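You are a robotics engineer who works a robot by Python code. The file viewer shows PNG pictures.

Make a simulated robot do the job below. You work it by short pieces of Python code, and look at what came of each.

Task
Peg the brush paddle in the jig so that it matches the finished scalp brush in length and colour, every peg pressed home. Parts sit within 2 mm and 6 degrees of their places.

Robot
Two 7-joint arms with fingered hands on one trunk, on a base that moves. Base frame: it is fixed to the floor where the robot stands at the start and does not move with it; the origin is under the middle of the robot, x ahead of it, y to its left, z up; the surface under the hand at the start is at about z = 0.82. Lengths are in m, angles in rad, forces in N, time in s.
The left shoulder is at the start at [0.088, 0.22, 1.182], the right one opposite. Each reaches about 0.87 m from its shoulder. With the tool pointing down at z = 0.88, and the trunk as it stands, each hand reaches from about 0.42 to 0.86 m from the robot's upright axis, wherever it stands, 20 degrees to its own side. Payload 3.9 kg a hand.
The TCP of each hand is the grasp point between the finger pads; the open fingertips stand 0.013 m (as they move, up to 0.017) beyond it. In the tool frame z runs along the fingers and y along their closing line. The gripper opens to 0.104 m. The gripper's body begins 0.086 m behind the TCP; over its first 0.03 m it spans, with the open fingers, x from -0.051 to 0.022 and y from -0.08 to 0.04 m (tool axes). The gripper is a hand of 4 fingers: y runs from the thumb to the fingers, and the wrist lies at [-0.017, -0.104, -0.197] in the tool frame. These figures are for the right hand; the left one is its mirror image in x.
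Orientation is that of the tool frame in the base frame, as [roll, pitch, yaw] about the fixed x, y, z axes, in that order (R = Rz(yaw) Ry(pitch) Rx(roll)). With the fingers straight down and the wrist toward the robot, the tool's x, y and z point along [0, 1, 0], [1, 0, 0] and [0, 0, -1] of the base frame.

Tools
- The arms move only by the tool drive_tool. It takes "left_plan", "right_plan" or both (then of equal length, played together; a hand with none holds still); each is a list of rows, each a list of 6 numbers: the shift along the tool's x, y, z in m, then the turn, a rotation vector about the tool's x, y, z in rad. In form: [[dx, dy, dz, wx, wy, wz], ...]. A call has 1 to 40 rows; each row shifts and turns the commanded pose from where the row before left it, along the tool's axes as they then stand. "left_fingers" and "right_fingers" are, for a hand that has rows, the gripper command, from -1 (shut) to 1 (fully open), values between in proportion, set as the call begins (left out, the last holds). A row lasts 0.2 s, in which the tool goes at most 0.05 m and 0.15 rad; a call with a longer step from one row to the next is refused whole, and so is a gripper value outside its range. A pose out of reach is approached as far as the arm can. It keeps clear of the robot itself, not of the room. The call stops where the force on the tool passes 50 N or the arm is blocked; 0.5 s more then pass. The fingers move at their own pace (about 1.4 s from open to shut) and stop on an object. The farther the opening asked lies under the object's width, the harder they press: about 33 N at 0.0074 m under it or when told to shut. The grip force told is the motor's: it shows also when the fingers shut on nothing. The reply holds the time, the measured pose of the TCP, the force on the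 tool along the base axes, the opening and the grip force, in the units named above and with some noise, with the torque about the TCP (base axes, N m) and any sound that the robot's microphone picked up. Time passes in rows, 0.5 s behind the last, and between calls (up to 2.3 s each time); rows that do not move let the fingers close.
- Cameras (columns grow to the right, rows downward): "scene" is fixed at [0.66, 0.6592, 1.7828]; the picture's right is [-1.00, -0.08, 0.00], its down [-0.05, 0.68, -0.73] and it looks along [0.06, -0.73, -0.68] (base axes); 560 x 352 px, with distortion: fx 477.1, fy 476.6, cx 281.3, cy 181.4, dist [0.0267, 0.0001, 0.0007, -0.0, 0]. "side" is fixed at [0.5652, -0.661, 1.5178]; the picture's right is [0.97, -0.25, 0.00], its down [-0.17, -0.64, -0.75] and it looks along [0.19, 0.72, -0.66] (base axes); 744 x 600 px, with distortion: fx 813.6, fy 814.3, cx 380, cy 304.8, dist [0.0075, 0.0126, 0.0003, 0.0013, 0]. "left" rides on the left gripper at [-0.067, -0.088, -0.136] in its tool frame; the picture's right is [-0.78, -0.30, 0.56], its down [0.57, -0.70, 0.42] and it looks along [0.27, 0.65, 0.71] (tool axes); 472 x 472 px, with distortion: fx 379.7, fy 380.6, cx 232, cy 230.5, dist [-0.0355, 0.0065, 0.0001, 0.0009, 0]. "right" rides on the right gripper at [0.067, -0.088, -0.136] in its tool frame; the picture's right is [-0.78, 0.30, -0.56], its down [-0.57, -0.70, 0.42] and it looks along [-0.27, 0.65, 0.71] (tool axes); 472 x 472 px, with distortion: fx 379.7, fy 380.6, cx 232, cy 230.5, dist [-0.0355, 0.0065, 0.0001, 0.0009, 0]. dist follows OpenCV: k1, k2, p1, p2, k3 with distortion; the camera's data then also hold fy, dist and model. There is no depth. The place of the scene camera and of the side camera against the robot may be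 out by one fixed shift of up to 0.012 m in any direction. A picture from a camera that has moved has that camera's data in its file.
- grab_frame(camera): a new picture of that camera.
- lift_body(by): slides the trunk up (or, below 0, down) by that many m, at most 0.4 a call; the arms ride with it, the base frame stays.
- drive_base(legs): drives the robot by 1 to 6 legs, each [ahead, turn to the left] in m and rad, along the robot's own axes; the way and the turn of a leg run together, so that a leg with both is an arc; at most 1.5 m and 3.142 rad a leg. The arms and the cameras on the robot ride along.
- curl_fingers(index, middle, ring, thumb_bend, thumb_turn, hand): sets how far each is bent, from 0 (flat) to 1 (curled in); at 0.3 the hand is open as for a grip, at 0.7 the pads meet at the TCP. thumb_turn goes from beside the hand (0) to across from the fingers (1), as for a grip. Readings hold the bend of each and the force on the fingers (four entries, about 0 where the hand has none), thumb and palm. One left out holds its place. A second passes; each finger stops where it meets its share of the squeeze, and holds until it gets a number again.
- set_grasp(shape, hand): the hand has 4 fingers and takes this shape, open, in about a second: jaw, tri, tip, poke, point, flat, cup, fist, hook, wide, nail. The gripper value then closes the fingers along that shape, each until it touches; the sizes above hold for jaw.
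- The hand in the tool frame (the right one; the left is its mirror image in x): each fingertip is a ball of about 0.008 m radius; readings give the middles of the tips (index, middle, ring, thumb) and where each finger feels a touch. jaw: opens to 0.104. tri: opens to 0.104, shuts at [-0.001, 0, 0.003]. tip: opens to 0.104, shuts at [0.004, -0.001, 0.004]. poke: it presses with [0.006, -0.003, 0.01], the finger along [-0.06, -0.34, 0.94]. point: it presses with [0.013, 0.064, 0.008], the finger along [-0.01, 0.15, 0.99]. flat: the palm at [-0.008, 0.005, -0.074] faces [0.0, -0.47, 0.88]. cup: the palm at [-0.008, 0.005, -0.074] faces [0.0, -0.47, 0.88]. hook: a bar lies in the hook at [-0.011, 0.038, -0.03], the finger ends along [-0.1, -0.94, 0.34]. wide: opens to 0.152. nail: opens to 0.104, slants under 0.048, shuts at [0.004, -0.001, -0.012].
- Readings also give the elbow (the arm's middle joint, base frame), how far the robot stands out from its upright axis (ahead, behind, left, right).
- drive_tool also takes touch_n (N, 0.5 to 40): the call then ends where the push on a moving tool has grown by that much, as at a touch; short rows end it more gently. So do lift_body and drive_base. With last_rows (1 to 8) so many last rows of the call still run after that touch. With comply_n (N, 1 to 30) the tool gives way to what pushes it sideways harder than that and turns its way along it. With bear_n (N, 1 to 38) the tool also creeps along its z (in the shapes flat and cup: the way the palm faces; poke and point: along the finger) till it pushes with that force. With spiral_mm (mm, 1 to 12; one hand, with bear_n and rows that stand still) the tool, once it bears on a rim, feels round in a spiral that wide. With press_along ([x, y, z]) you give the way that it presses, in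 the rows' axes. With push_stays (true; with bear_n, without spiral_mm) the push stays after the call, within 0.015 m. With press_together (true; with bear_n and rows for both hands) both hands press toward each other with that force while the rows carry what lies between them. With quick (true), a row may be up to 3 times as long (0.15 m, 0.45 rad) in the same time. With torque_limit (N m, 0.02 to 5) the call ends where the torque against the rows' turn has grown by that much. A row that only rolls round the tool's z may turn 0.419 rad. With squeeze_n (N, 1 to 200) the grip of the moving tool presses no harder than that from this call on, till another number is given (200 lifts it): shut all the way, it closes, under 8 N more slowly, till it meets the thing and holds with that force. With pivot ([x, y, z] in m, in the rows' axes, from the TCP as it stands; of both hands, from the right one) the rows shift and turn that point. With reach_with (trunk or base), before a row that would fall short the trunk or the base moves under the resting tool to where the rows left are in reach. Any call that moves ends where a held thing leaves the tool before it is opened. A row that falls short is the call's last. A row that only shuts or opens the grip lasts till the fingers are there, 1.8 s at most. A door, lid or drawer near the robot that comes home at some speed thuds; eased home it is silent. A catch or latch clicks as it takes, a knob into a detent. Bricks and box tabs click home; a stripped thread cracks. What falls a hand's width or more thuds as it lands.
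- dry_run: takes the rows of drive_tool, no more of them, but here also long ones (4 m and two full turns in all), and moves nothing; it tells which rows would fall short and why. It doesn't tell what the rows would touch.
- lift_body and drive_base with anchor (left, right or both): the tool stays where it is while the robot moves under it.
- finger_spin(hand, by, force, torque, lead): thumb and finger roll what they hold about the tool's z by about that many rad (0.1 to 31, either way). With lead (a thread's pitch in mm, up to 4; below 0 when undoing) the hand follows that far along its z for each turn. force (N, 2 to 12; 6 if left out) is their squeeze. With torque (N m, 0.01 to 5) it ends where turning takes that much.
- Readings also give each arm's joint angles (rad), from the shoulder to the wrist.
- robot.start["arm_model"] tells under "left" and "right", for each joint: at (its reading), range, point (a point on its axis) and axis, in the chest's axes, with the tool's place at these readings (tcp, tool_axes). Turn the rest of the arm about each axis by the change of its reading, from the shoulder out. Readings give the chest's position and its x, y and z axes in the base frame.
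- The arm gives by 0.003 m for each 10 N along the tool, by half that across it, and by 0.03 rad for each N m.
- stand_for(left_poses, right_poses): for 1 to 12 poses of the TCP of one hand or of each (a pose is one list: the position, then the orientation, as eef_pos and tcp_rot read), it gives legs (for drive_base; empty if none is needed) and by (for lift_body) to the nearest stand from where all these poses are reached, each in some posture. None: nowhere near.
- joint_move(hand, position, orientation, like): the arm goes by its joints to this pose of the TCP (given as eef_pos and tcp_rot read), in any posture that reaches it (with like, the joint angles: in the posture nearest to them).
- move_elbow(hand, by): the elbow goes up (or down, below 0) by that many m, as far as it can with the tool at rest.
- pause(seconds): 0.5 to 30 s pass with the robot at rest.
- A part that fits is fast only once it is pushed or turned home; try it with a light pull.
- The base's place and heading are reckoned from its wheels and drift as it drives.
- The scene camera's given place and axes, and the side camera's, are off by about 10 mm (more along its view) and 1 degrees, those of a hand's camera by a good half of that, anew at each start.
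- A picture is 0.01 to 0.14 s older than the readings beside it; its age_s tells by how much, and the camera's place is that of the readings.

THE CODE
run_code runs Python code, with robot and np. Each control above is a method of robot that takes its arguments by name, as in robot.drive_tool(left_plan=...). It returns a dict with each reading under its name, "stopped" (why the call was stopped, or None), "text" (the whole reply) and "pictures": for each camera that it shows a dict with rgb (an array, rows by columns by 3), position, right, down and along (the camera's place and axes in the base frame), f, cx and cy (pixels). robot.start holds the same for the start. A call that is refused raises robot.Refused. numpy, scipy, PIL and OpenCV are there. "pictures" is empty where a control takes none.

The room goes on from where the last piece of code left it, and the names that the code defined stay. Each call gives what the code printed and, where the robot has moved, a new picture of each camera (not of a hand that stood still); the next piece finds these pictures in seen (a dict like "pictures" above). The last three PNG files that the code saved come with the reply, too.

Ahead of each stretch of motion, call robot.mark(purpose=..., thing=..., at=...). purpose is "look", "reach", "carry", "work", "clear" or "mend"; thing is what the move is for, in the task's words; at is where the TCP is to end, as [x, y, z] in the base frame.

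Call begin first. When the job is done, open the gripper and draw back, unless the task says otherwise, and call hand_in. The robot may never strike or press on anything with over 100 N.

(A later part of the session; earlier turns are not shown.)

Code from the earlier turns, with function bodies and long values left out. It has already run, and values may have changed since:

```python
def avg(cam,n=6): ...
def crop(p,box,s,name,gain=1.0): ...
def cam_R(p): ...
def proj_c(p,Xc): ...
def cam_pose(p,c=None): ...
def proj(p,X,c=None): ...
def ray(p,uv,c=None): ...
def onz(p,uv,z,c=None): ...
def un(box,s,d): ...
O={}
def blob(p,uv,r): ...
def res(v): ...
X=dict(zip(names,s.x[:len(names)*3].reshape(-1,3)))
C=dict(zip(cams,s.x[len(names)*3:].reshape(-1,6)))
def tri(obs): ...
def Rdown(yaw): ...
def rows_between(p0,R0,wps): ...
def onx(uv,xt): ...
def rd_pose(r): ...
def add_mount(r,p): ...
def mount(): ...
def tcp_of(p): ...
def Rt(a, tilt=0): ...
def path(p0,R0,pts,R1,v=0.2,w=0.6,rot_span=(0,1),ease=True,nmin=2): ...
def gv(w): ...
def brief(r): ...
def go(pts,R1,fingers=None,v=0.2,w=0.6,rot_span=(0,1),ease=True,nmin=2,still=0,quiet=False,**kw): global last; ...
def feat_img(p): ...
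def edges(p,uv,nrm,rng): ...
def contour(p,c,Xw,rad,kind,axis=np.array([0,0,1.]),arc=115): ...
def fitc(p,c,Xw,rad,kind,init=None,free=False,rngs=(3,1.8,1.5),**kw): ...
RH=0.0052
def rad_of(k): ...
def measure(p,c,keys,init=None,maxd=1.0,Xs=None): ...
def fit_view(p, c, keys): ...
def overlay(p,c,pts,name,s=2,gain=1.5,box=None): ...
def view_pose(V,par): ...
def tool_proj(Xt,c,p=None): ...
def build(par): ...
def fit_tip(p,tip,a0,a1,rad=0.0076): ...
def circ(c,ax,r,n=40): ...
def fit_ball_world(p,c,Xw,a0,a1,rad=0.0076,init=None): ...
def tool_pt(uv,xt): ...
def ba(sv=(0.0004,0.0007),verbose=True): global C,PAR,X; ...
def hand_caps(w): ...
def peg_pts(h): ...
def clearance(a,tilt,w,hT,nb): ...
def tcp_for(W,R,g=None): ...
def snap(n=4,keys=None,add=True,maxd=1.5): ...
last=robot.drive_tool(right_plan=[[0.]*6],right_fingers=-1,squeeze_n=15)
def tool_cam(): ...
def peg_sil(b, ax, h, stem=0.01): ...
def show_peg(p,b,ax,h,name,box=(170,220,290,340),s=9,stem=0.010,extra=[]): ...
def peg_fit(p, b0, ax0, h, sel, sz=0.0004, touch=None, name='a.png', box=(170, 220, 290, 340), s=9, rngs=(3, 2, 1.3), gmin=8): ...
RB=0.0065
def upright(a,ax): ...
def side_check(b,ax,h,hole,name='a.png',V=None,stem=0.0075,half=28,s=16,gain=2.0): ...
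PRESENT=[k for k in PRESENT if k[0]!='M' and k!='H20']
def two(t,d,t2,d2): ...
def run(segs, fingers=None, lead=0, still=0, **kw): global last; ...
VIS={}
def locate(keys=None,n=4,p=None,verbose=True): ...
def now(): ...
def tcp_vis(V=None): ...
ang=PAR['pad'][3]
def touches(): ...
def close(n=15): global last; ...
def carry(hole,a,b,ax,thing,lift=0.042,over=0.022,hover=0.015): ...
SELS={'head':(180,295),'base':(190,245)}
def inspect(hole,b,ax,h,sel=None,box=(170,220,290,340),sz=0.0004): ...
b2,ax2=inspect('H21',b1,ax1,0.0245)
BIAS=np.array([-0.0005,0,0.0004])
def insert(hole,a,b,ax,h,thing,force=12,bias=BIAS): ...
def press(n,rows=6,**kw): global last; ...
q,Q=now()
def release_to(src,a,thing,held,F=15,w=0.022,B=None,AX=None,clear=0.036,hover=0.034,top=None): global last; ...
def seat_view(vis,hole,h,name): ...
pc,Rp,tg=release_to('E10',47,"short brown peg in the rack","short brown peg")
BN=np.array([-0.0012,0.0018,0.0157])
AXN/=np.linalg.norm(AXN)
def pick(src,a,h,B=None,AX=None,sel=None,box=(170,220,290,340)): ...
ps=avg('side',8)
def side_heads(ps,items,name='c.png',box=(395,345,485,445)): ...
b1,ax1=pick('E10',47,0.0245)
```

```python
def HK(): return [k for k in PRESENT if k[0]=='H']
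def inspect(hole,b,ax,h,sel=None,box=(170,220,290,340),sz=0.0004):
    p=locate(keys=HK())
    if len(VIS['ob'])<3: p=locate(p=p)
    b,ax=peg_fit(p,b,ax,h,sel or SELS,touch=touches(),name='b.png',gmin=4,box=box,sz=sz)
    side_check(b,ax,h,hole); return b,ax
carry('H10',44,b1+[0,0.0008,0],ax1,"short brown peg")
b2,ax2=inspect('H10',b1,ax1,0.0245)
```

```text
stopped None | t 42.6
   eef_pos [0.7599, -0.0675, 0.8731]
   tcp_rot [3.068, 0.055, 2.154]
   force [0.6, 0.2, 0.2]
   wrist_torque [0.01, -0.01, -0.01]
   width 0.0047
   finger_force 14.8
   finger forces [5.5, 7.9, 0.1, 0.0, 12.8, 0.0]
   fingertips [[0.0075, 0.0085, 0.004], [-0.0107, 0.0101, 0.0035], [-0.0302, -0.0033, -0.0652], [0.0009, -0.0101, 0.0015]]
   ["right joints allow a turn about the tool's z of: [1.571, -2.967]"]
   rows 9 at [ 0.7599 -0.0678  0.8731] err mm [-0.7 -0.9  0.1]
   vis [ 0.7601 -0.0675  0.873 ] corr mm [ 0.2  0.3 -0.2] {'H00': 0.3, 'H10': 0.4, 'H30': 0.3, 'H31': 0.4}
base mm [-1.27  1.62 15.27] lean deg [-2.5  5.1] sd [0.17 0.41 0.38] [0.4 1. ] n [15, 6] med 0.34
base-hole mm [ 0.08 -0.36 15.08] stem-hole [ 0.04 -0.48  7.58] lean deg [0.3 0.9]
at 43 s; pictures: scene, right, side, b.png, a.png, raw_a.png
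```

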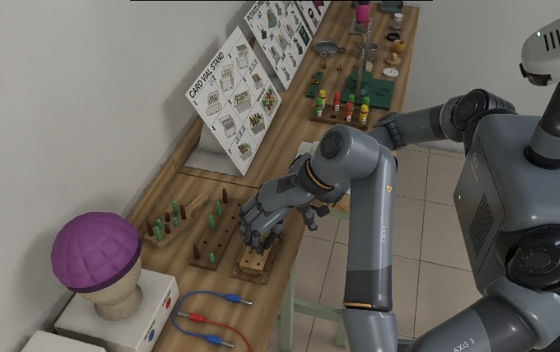

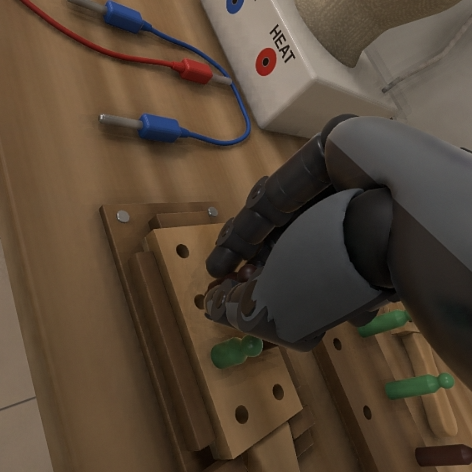

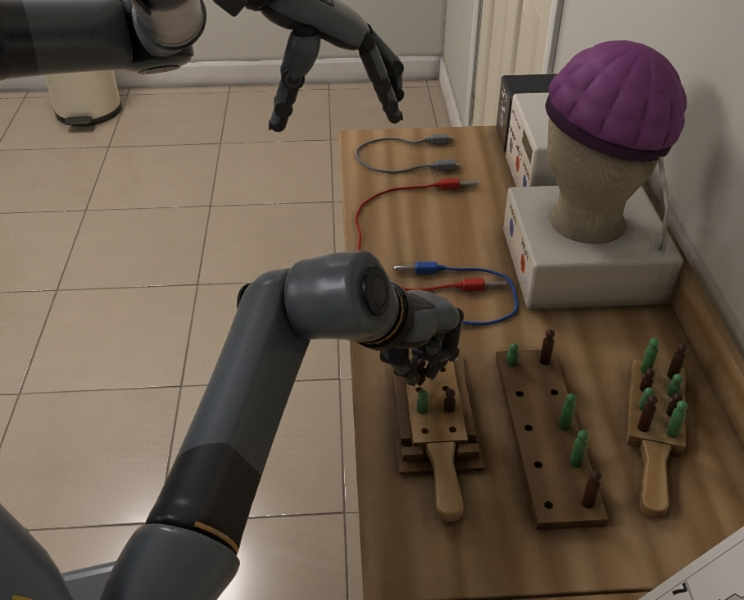

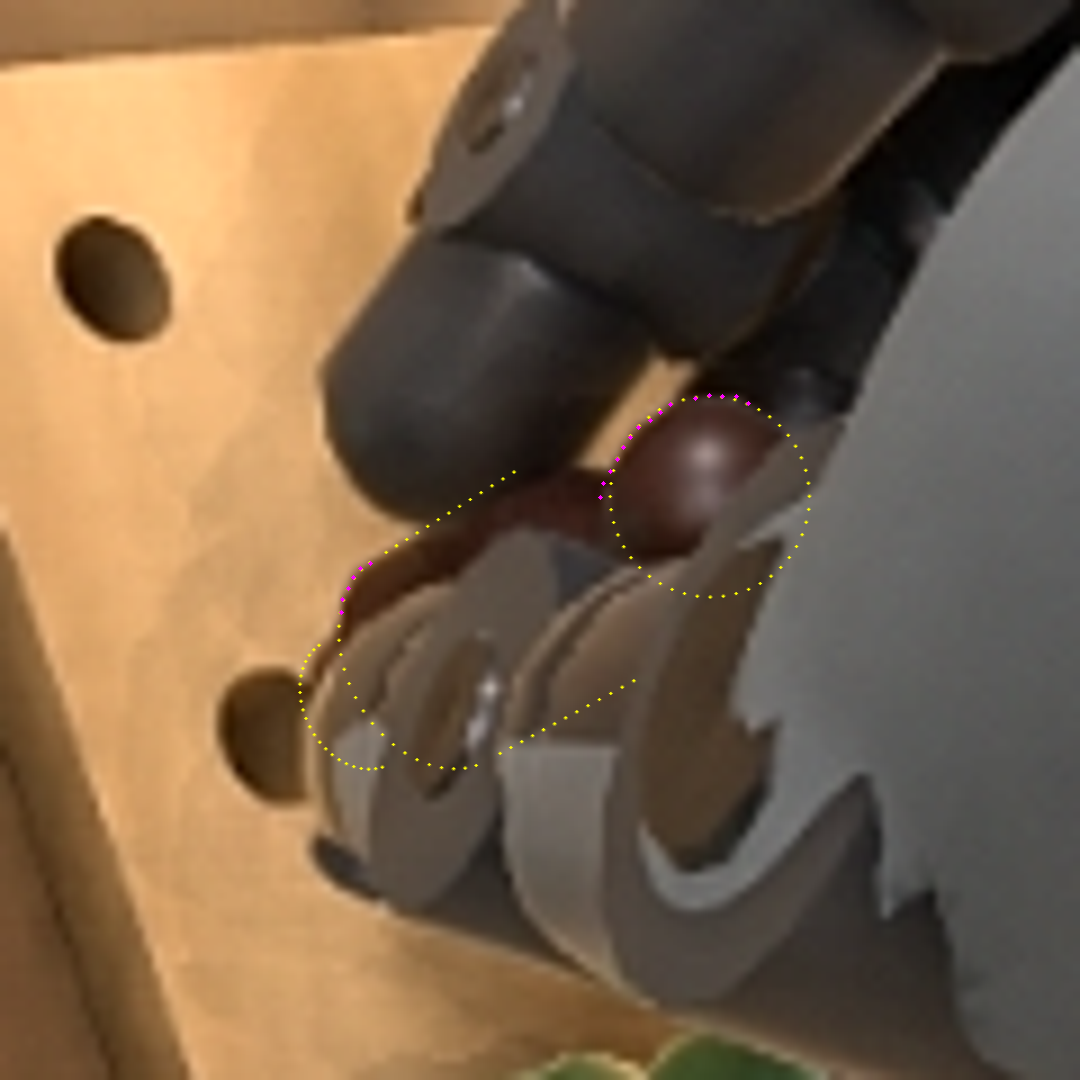

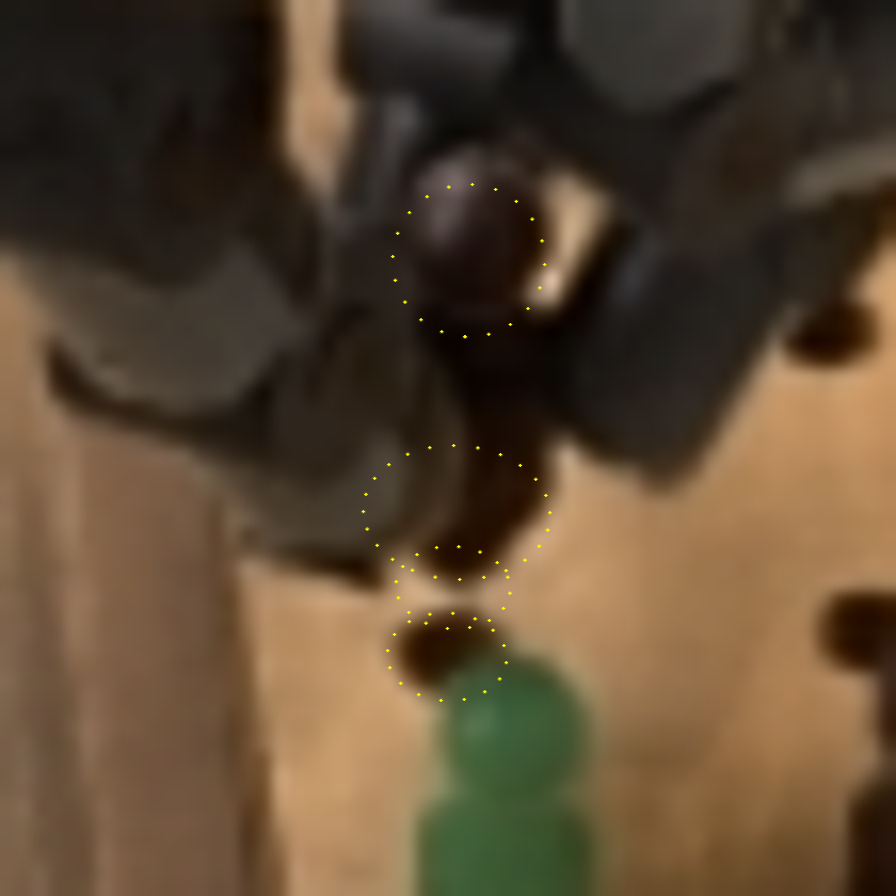

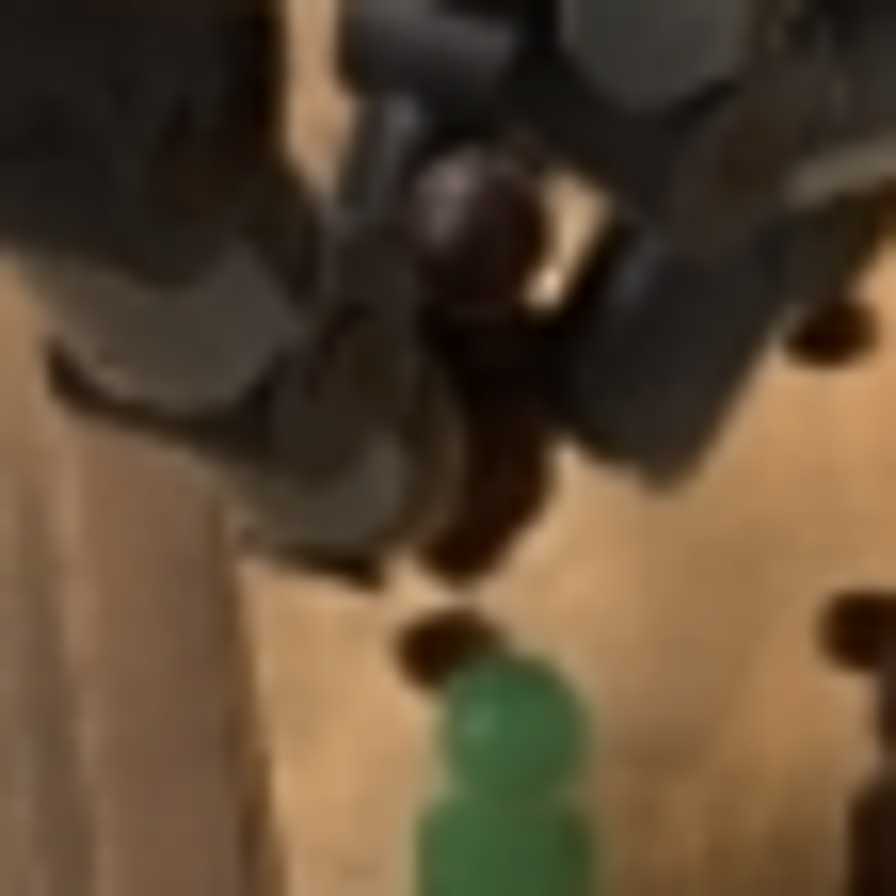

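```python
print([robot.grab_frame(camera=c)['pictures'][c]['age_s'] for c in ['side']*4+['right']*4])
def insert(hole,a,b,ax,h,thing,force=14,bias=BIAS,rows=6):
    q,Q=now(); Rq=upright(a,ax); tg=X[hole]-Rq@b-bias
    if hole in PRESENT: PRESENT.remove(hole)
    robot.mark(purpose="work",thing=thing,at=[float(v) for v in tg])
    run([([tg+[0,0,0.011],tg+[0,0,0.008],tg+[0,0,0.001]],Rq,dict(v=0.03,rot_span=(0,0.3)))],touch_n=3.5)
    locate(); q,Q=now(); d=q+Q@b+bias-X[hole]; print('   base over hole mm',np.round(d*1e3,1))
    if d[2]<0.0064 and np.hypot(*d[:2])<0.002:
        press(force,rows=rows); locate(); q,Q=now(); print('   after press base mm',np.round((q+Q@b+bias-X[hole])*1e3,1))
        return 'snap' in last['text']
    return None
ok=insert('H10',44,b2,ax2,0.0245,"short brown peg",bias=np.array([-0.0002,0,0.0004])); print(ok)
crop(VIS['p'],(150,200,310,360),6,'a.png',2)
```

```text
[0.129, 0.129, 0.129, 0.129, 0.045, 0.045, 0.045, 0.045]
stopped stopped in row 4 (right hand): the force on the tool changed by as much as was asked; the commanded pose now lies on the row's line, as far along as the tool got | t 44.0
   eef_pos [0.7612, -0.0669, 0.8639]
   tcp_rot [3.05, 0.041, 2.143]
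   force [-0.1, -0.7, 0.6]
   wrist_torque [0.02, 0.0, -0.01]
   width 0.0047
   finger_force 15.3
   finger forces [6.0, 8.2, 0.0, 0.1, 13.2, 0.1]
   fingertips [[0.0075, 0.0085, 0.004], [-0.0107, 0.0101, 0.0035], [-0.0302, -0.0033, -0.0652], [0.0009, -0.0101, 0.0015]]
   ["right joints allow a turn about the tool's z of: [1.571, -3.665]", "stopped in row 4 (right hand): the force on the tool changed by as much as was asked; the commanded pose now lies on the row's line, as far along as the tool got"]
   rows 4 at [ 0.7612 -0.0667  0.8635] err mm [1.  0.7 5. ]
   vis [ 0.7606 -0.0676  0.8636] corr mm [-0.6 -0.9  0.1] {'H00': 1.4, 'H30': 1.7, 'H31': 2.0, 'E20': 0.9, 'E30': 0.8}
   base over hole mm [ 0.5 -0.2  6.1]
stopped None | t 45.5
   eef_pos [0.7606, -0.0666, 0.8571]
   tcp_rot [3.042, 0.046, 2.143]
   force [0.0, -1.4, 10.1]
   wrist_torque [-0.04, 0.01, -0.02]
   width 0.0048
   finger_force 14.9
   finger forces [6.3, 9.6, 0.0, 0.0, 16.9, 0.0]
   fingertips [[0.0075, 0.0085, 0.004], [-0.0116, 0.0103, 0.0035], [-0.0302, -0.0033, -0.0652], [-0.0011, -0.01, 0.0021]]
   ["right joints allow a turn about the tool's z of: [1.745, -3.665]", 'heard: snap']
   touch [[0.0034, 0.0055, 0.0032], [-0.0072, 0.0054, 0.0036], None, [-0.0011, -0.005, 0.0038]]
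   vis [ 0.7605 -0.0673  0.8566] corr mm [-0.  -0.3 -0.1] {'H00': 1.2, 'H30': 1.1, 'H31': 2.1, 'E20': 0.8, 'E30': 1.0}
   after press base mm [ 0.5  0.2 -0.8]
True
at 46 s; pictures: scene, right, side, a.png
```

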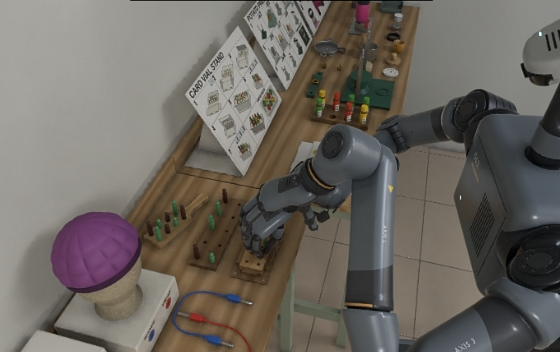

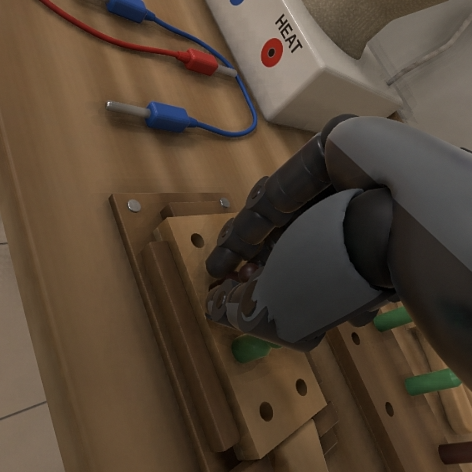

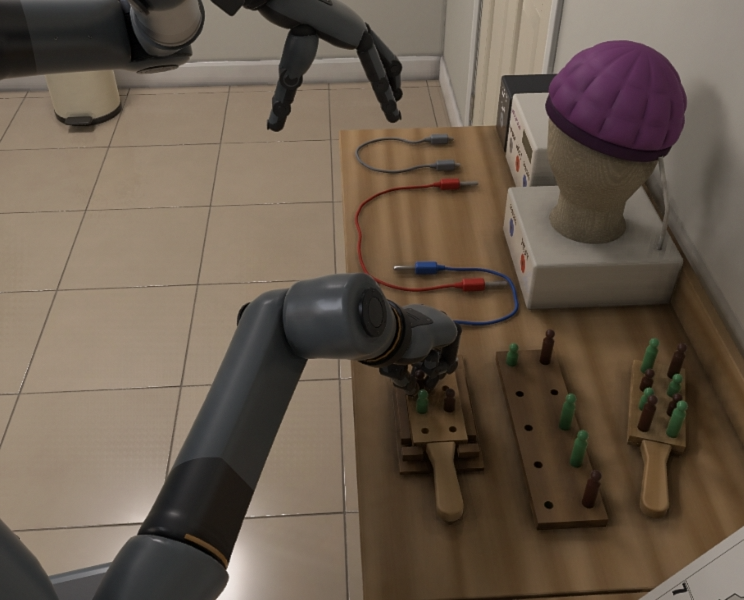

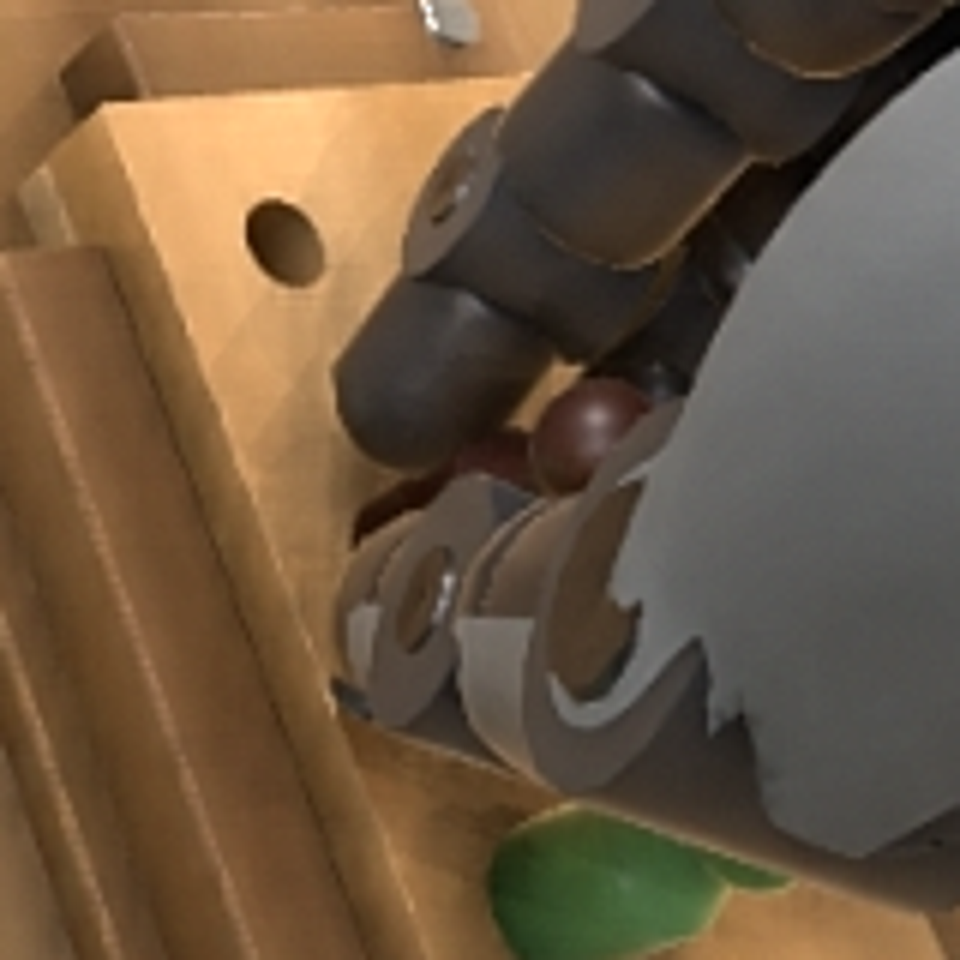

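```python
def release_to(src,a,thing,held,F=14,w=0.022,B=None,AX=None,hover=0.034,top=None,ups=(0.002,0.010,0.012)):
    global last
    B=BN if B is None else B; AX=AXN if AX is None else AX
    q,Q=now(); Rp=upright(a,AX); tg=X[src]-Rp@B; hov=tg+[0,0,hover]
    robot.mark(purpose="clear",thing=held,at=[float(v) for v in q+[0,0,sum(ups)]])
    rel=Q.T@[0,0,0.00064*F]; up=Q.T@[0,0,1.]
    last=robot.drive_tool(right_plan=[[float(v) for v in np.r_[rel,0,0,0]]]+[[float(v) for v in np.r_[up*d,0,0,0]] for d in ups],right_fingers=gv(w)); brief(last)
    locate(); pc=dict(VIS); q,Q=now()
    robot.mark(purpose="reach",thing=thing,at=[float(v) for v in tg])
    top=top or max(q[2]+0.022,hov[2]+0.016)
    run([([np.r_[q[:2],top],np.r_[hov[:2],top],hov],Rp,dict(v=0.16,w=0.7,rot_span=(0.1,0.9)))],still=1)
    locate(); return pc,Rp,tg
def carry(hole,a,b,ax,thing,lift=0.042,over=0.022,hover=0.015,top=None,span=(0.17,0.88)):
    q,Q=now(); Rq=upright(a,ax); tg=X[hole]+[0,0,hover]-Rq@b
    robot.mark(purpose="carry",thing=thing,at=[float(v) for v in tg-[0,0,hover]])
    top=top or max(q[2]+lift,tg[2]+over)+0.006
    run([([q+[0,0,0.022],np.r_[q[:2],top],np.r_[tg[:2],top],tg+[0,0,0.010],tg],Rq,dict(v=0.15,w=0.7,rot_span=span))],still=1)
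pc,Rp,tg=release_to('E00',78,"short green peg in the rack","short brown peg")
seat_view(pc,'H10',0.0245,'a.png')
```

```text
stopped None | t 46.8
   eef_pos [0.76, -0.0683, 0.8821]
   tcp_rot [3.049, 0.042, 2.142]
   force [0.2, -0.4, 0.2]
   wrist_torque [0.01, 0.02, 0.01]
   width 0.0217
   finger_force 0.2
   finger forces [0.1, 0.0, 0.0, 0.1, 0.1, 0.1]
   fingertips [[0.0083, 0.0184, 0.0042], [-0.011, 0.0189, 0.0042], [-0.0299, -0.0071, -0.056], [0.0003, -0.0207, 0.0025]]
   ["right joints allow a turn about the tool's z of: [1.571, -2.967]"]
   vis [ 0.76   -0.0668  0.8829] corr mm [0.2 0.8 0.6] {'H00': 0.4, 'H30': 0.2, 'H31': 0.7, 'R31': 0.4, 'E20': 0.2, 'E30': 0.1}
stopped None | t 48.8
   eef_pos [0.8824, -0.0476, 0.8831]
   tcp_rot [3.069, 0.047, 2.736]
   force [-0.3, -1.2, 0.0]
   wrist_torque [0.02, 0.0, -0.01]
   width 0.0225
   finger_force 0.1
   finger forces [0.0, 0.1, 0.0, 0.1, 0.1, 0.1]
   fingertips [[0.0083, 0.0184, 0.0042], [-0.011, 0.0189, 0.0042], [-0.0305, -0.0066, -0.054], [0.0003, -0.0207, 0.0025]]
   ["right joints allow a turn about the tool's z of: [2.793, -0.698]"]
   rows 9 at [ 0.8823 -0.0479  0.8827] err mm [ 0.7 -0.8 -0.8]
   vis [ 0.8823 -0.0478  0.884 ] corr mm [-0.   0.1  1.3] {'H01': 0.9, 'R00': 2.6, 'E11': 0.6, 'E10': 0.8}
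at 49 s; pictures: scene, right, side, a.png
```

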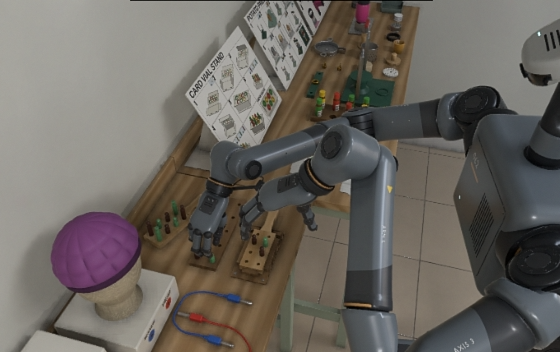

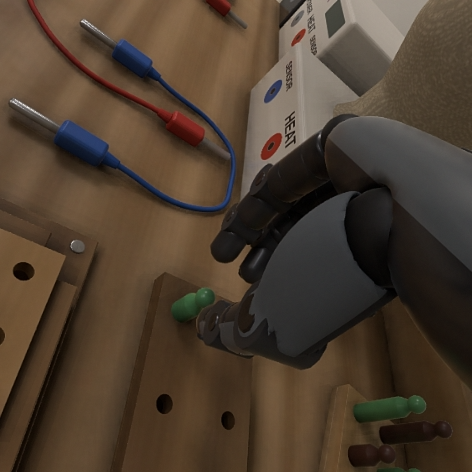

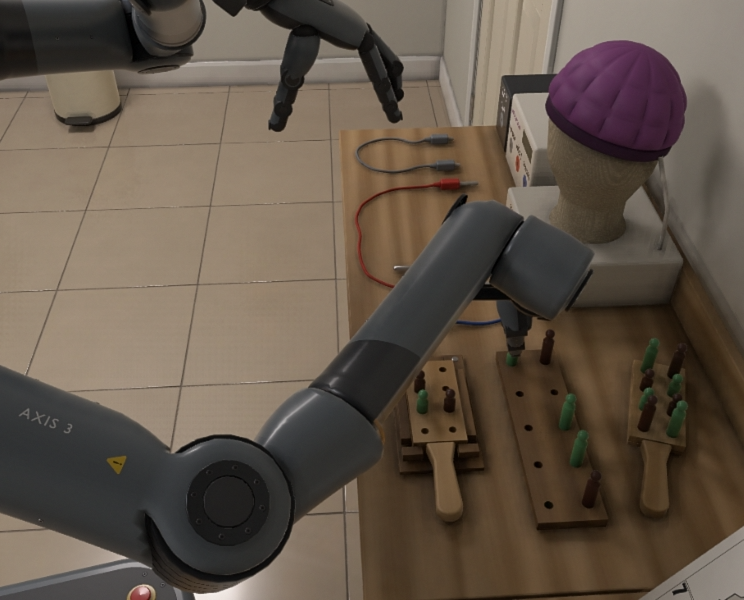

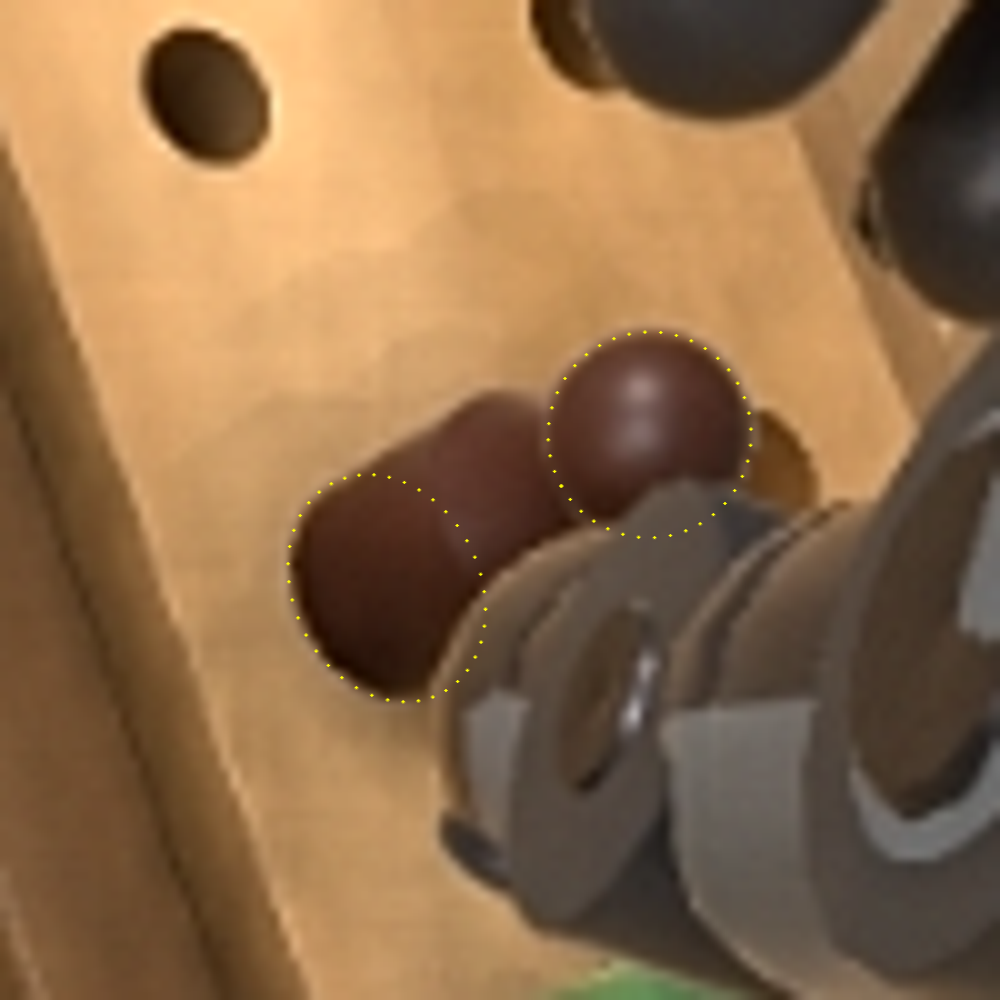

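```python
print(last['right_elbow'])
b1,ax1=pick('E00',78,0.0245)
```

```text
[0.5336, -0.3295, 1.059]
stopped None | t 50.6
   eef_pos [0.881, -0.0474, 0.8503]
   tcp_rot [3.073, 0.05, 2.735]
   force [-0.3, -0.3, 0.5]
   wrist_torque [-0.02, 0.0, 0.01]
   width 0.0225
   finger_force 0.0
   finger forces [0.1, 0.0, 0.0, 0.0, 0.1, 0.0]
   fingertips [[0.0083, 0.0184, 0.0042], [-0.011, 0.0189, 0.0042], [-0.0305, -0.0066, -0.054], [0.0003, -0.0207, 0.0025]]
   ["right joints allow a turn about the tool's z of: [2.793, -0.698]"]
   rows 5 at [ 0.8821 -0.0475  0.8502] err mm [ 0.5 -0.3  0.8]
   vis [ 0.8815 -0.0467  0.85  ] corr mm [-0.6  0.8 -0.2] {'E11': 0.2, 'E10': 0.2}
   peg in tool mm [-1.4  1.4 16.3] None
stopped None | t 51.9
   eef_pos [0.881, -0.0474, 0.8505]
   tcp_rot [3.075, 0.054, 2.735]
   force [-0.8, 0.9, 0.7]
   wrist_torque [-0.04, 0.0, 0.02]
   width 0.004
   finger_force 10.8
   finger forces [3.1, 4.9, 0.1, 0.1, 8.3, 0.0]
   fingertips [[0.0066, 0.0088, 0.0045], [-0.0102, 0.0095, 0.0041], [-0.0299, -0.007, -0.0554], [0.0, -0.0112, 0.0033]]
   ["right joints allow a turn about the tool's z of: [2.793, -0.698]"]
   touch [[0.0031, 0.0045, 0.0038], [-0.0079, 0.0052, 0.0039], None, [-0.0017, -0.0049, 0.0028]]
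   vis [ 0.881  -0.0467  0.8507] corr mm [-1.1  0.8  0.3] {'H01': 0.3, 'E10': 0.3}
    [-1.8  1.6 17. ] [-0.0535  0.0661 -0.9964]
base mm [-1.74  1.3  17.  ] lean deg [-2.   2.2] sd [0.17 0.43 0.37] [0.4 1. ] n [13, 6] med 0.37
at 52 s; pictures: scene, right, side, a.png
```

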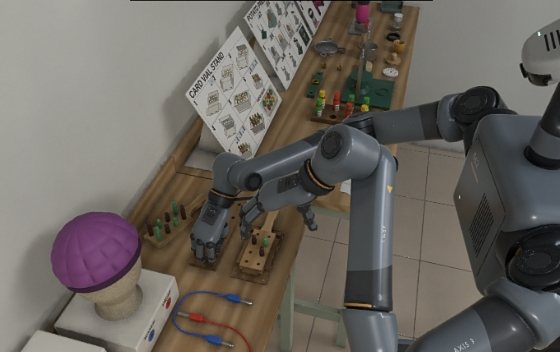

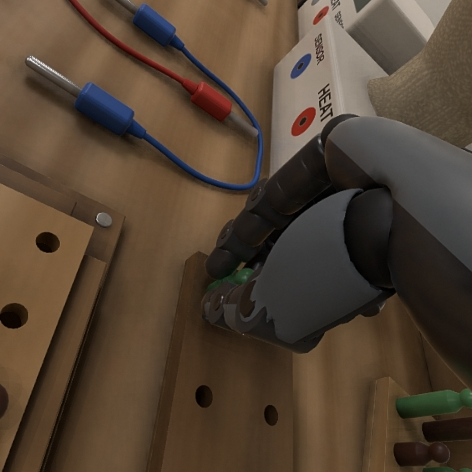

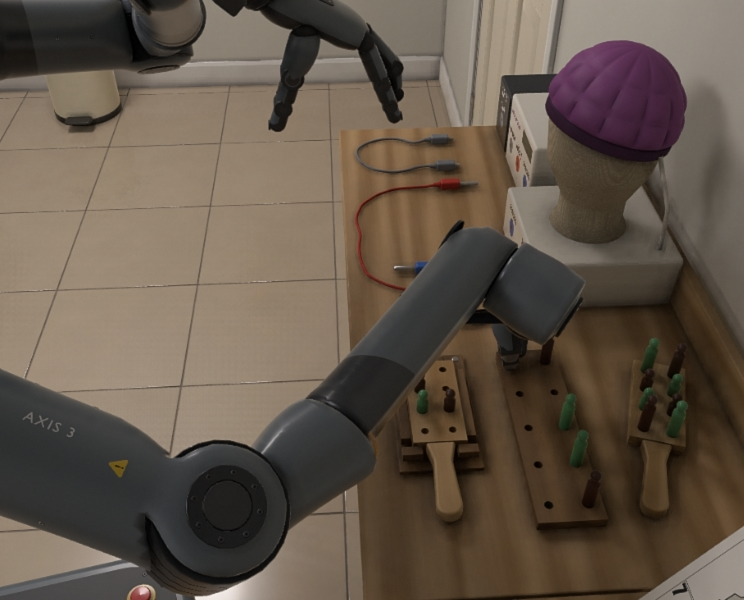

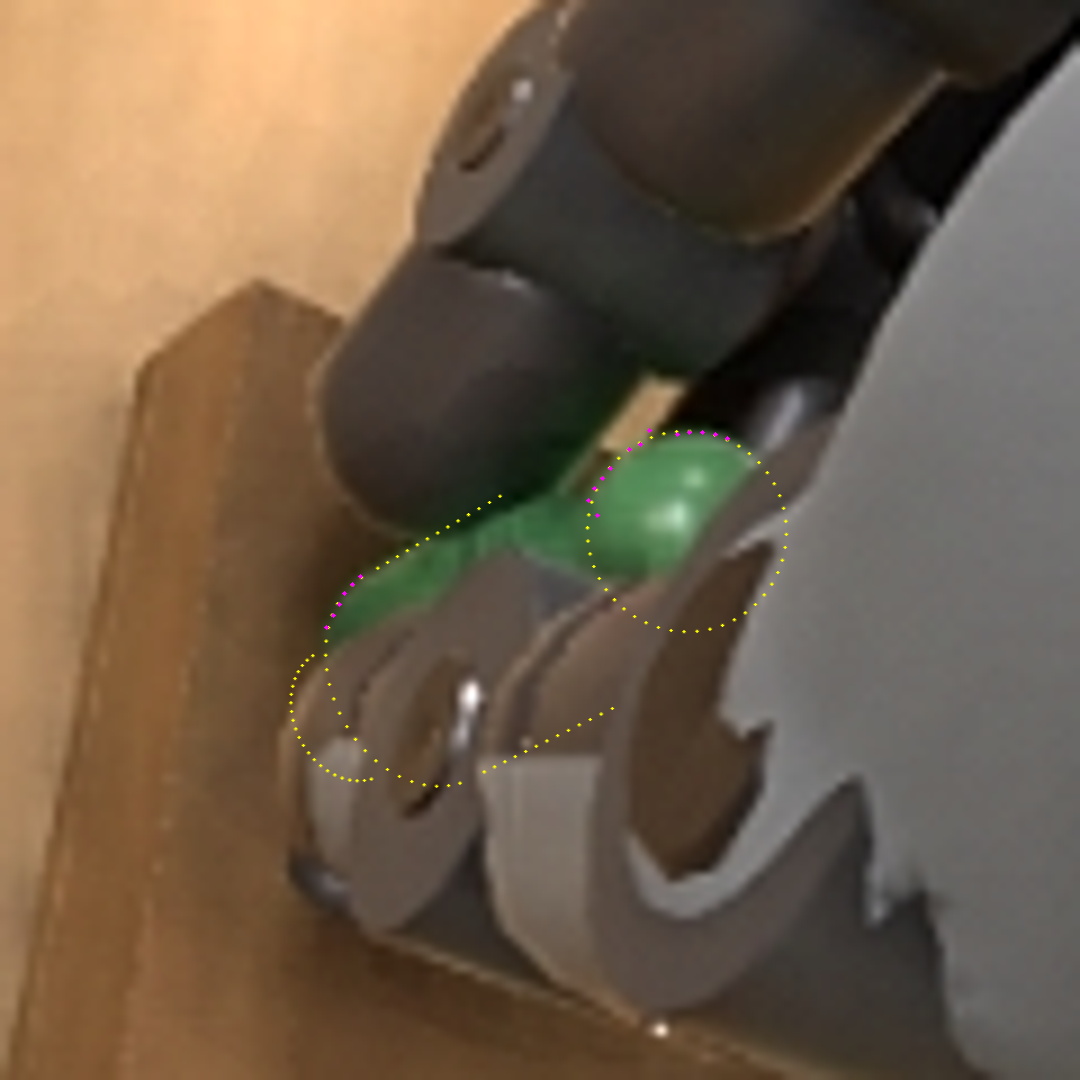

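```python
def clear2(a,b,ax,w,nb):
    R=upright(a,ax); H=hand_caps(w); P=(H[:,:3]-b*1e3)@R.T
    vv=np.array([np.cos(ang),np.sin(ang),0]); uu=np.array([np.sin(ang),-np.cos(ang),0]); out=[]
    for du,dv,h in nb:
        G=peg_pts(h); G[:,:3]+=du*uu+dv*vv
        out.append((np.linalg.norm(P[:,None]-G[None,:,:3],axis=2)-H[:,3][:,None]-G[:,3][None]).min())
    return np.round(out,1)
nb=[(0,-30,24.5),(30,0,24.5),(30,-30,24.5)]
for a in [35,40,45,50,55,60]: print(a,clear2(a,b1,ax1,5,nb),clear2(a,b1,ax1,15,nb))
b1=b1+[0,0,-0.0003]
carry('H11',48,b1+[0,0.0006,0],ax1+[0,0.02,0],"short green peg")
b2,ax2=inspect('H11',b1,ax1,0.0245)
```

```text
35 [ 1.2 12.1  4.9] [ 0.9 11.8  2.7]
40 [ 3.  10.8  3.7] [ 2.5 10.2  1.2]
45 [4.8 9.5 2.9] [4.1 8.7 0.2]
50 [6.3 8.2 2.5] [ 5.8  7.  -0.1]
55 [7.5 6.4 2.7] [7.4 5.3 0.1]
60 [8.8 4.5 3.3] [9.  3.6 1. ]
stopped None | t 54.2
   eef_pos [0.7893, -0.0736, 0.872]
   tcp_rot [3.084, 0.033, 2.219]
   force [0.0, -0.3, -0.3]
   wrist_torque [-0.01, 0.02, -0.02]
   width 0.0031
   finger_force 10.3
   finger forces [4.3, 6.8, 0.1, 0.0, 10.1, 0.0]
   fingertips [[0.0074, 0.0076, 0.0046], [-0.0102, 0.0095, 0.0041], [-0.0296, -0.005, -0.0647], [0.0012, -0.0113, 0.0035]]
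   ["right joints allow a turn about the tool's z of: [1.571, -3.142]"]
   rows 10 at [ 0.7893 -0.0741  0.8722] err mm [ 0.1 -1.1 -2.1]
   vis [ 0.7891 -0.0741  0.8727] corr mm [-0.2 -0.   0.4] {'H00': 0.2, 'H01': 0.1, 'H30': 0.3, 'H31': 0.1}
base mm [-1.61  0.58 16.84] lean deg [-2.5  4.1] sd [0.18 0.42 0.4 ] [0.4 1. ] n [16, 6] med 0.23
base-hole mm [-1.21 -1.78 13.07] stem-hole [-1.33 -1.76  5.57] lean deg [ 0.9 -0.1]
at 54 s; pictures: scene, right, side, b.png, a.png, raw_a.png
```

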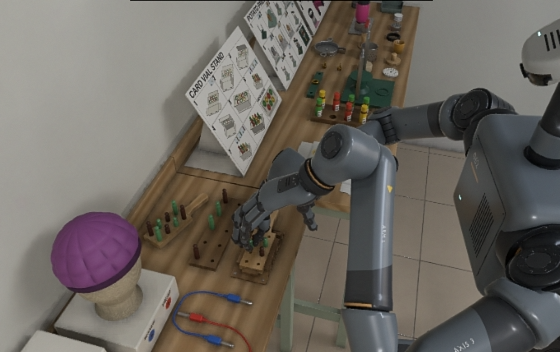

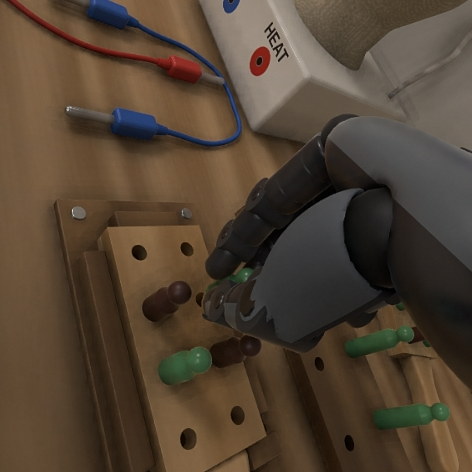

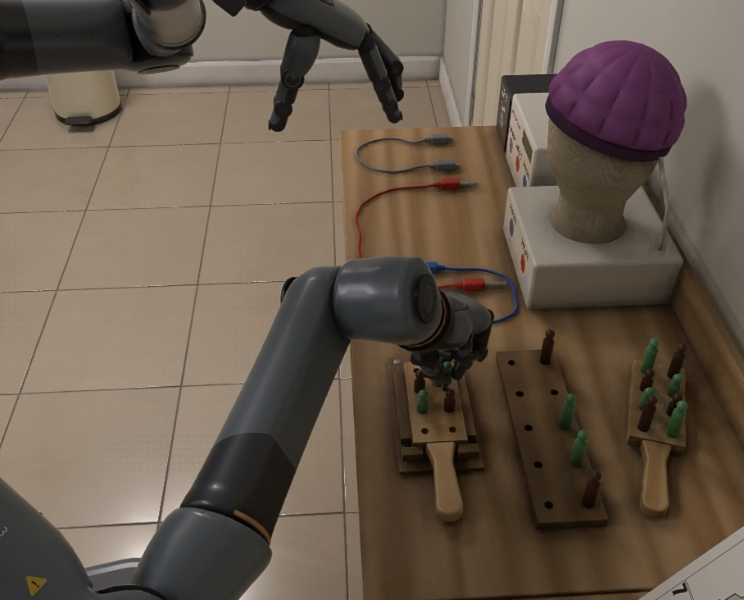

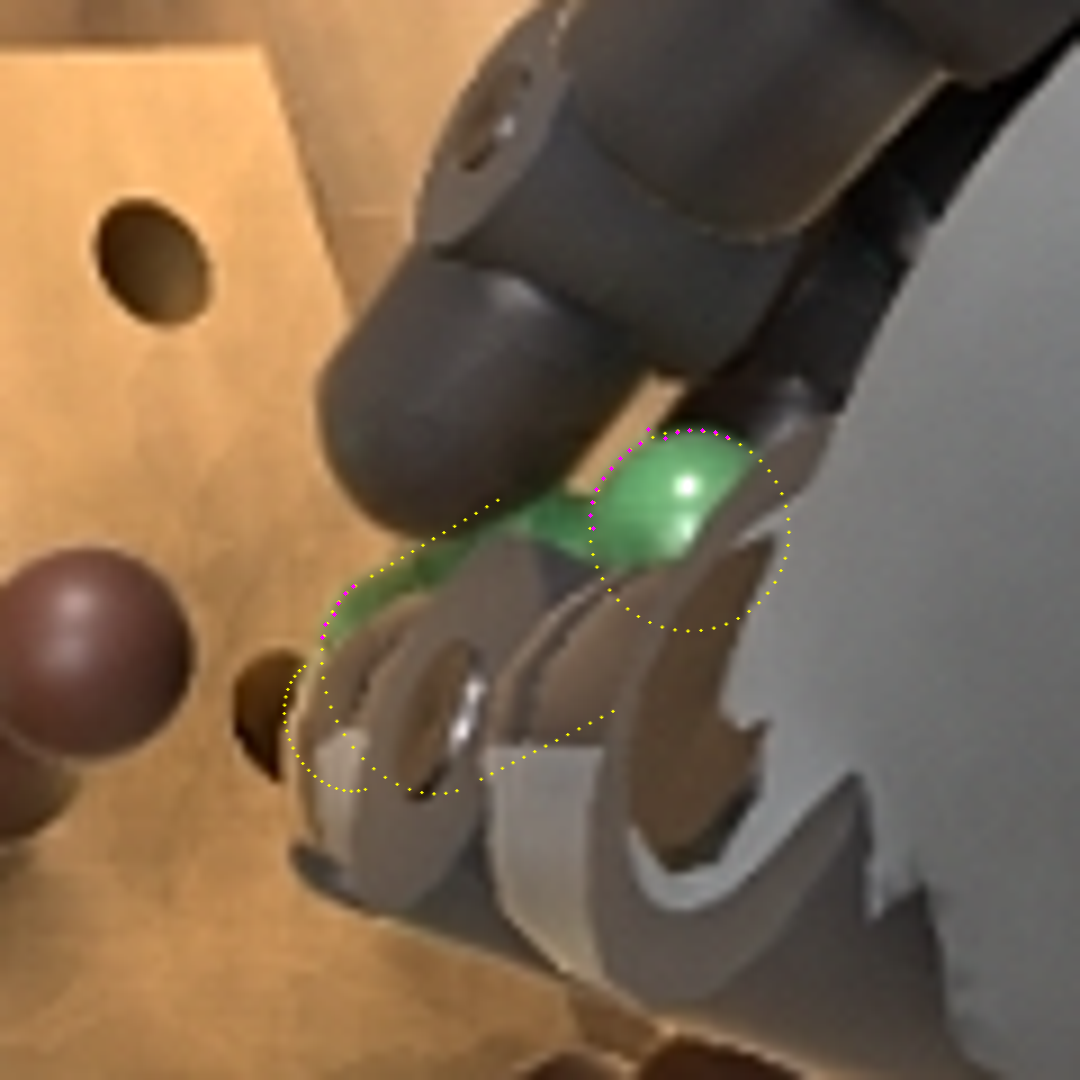

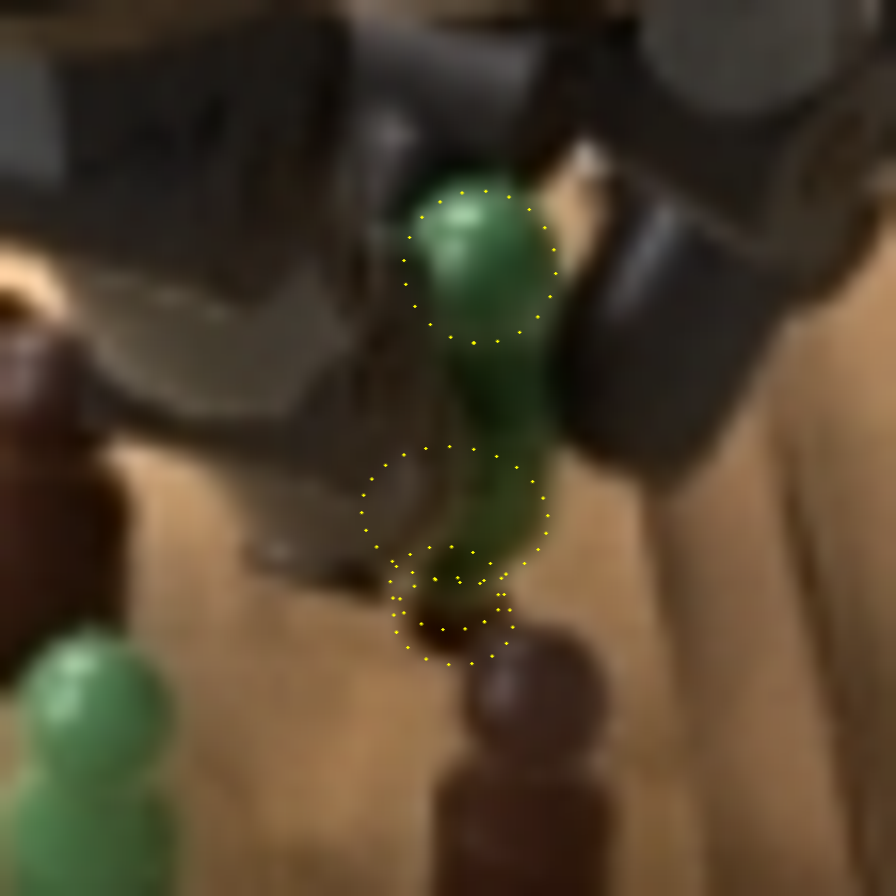

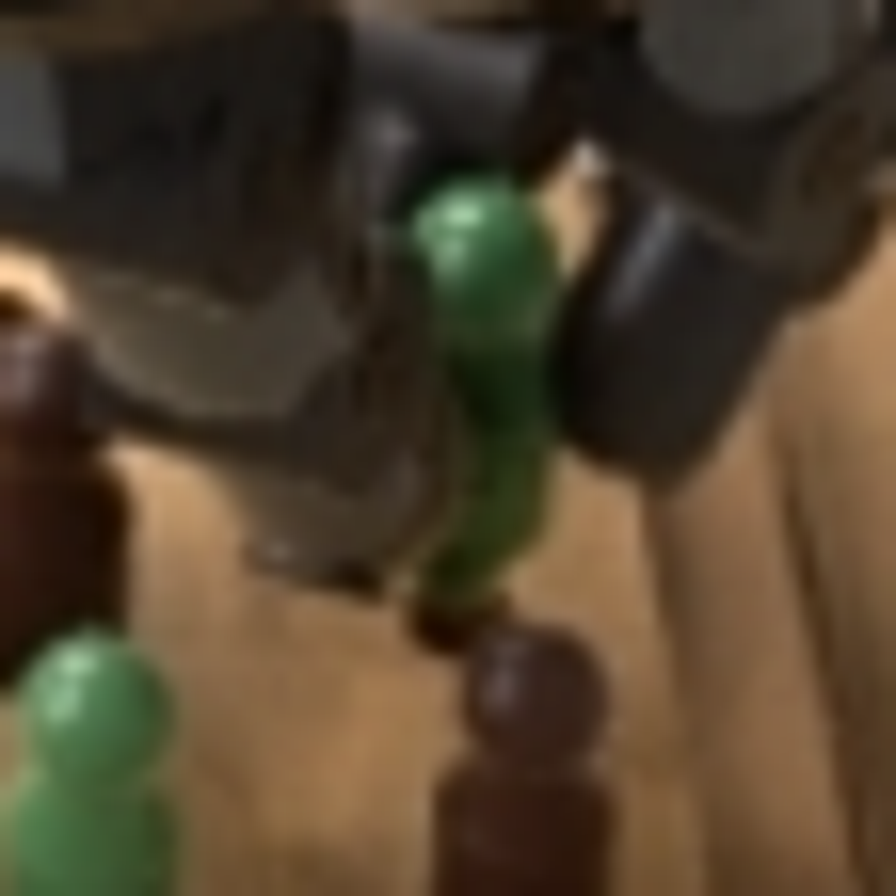

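```python
ok=insert('H11',48,b2,ax2,0.0245,"short green peg",bias=np.array([-0.0001,0,0.0004])); print(ok)
crop(VIS['p'],(130,200,310,400),5,'a.png',2)
```

```text
stopped stopped in row 4 (right hand): the force on the tool changed by as much as was asked; the commanded pose now lies on the row's line, as far along as the tool got | t 55.6
   eef_pos [0.7908, -0.072, 0.8649]
   tcp_rot [3.071, 0.041, 2.21]
   force [-0.7, -0.4, -1.0]
   wrist_torque [0.01, 0.04, 0.0]
   width 0.0039
   finger_force 13.1
   finger forces [5.2, 8.5, 0.0, 0.0, 13.1, 0.0]
   fingertips [[0.0065, 0.0085, 0.003], [-0.0102, 0.0095, 0.0041], [-0.0296, -0.005, -0.0647], [0.0012, -0.0098, 0.0015]]
   ["right joints allow a turn about the tool's z of: [1.92, -3.491]", "stopped in row 4 (right hand): the force on the tool changed by as much as was asked; the commanded pose now lies on the row's line, as far along as the tool got"]
   rows 4 at [ 0.7911 -0.0719  0.8649] err mm [0.9 0.4 4.7]
   vis [ 0.7905 -0.0726  0.8647] corr mm [-0.6 -0.8 -0.2] {'H00': 0.9, 'H01': 1.4, 'H30': 1.2, 'H31': 1.9, 'R31': 1.0, 'E20': 1.3, 'E30': 0.5}
   base over hole mm [ 0.3 -0.3  5.5]
stopped None | t 57.1
   eef_pos [0.7919, -0.0719, 0.857]
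   tcp_rot [3.06, 0.041, 2.213]
   force [-2.1, -0.6, 8.3]
   wrist_torque [-0.04, -0.02, 0.02]
   width 0.0034
   finger_force 14.9
   finger forces [6.6, 10.5, 0.0, 0.0, 16.9, 0.0]
   fingertips [[0.0067, 0.0077, 0.0043], [-0.0102, 0.0095, 0.0041], [-0.0296, -0.005, -0.0647], [-0.0003, -0.0093, 0.0023]]
   ["right joints allow a turn about the tool's z of: [1.92, -3.316]", 'heard: snap']
   touch [[0.0028, 0.0043, 0.0039], [-0.0082, 0.0055, 0.0034], None, [-0.001, -0.0045, 0.0034]]
   vis [ 0.7908 -0.0719  0.858 ] corr mm [-0.6  0.3  0.6] {'H00': 1.0, 'H01': 1.0, 'H30': 0.9, 'H31': 1.7, 'E20': 1.3, 'E30': 0.9}
   after press base mm [ 0.8  0.5 -1.2]
True
at 57 s; pictures: scene, right, side, a.png
```

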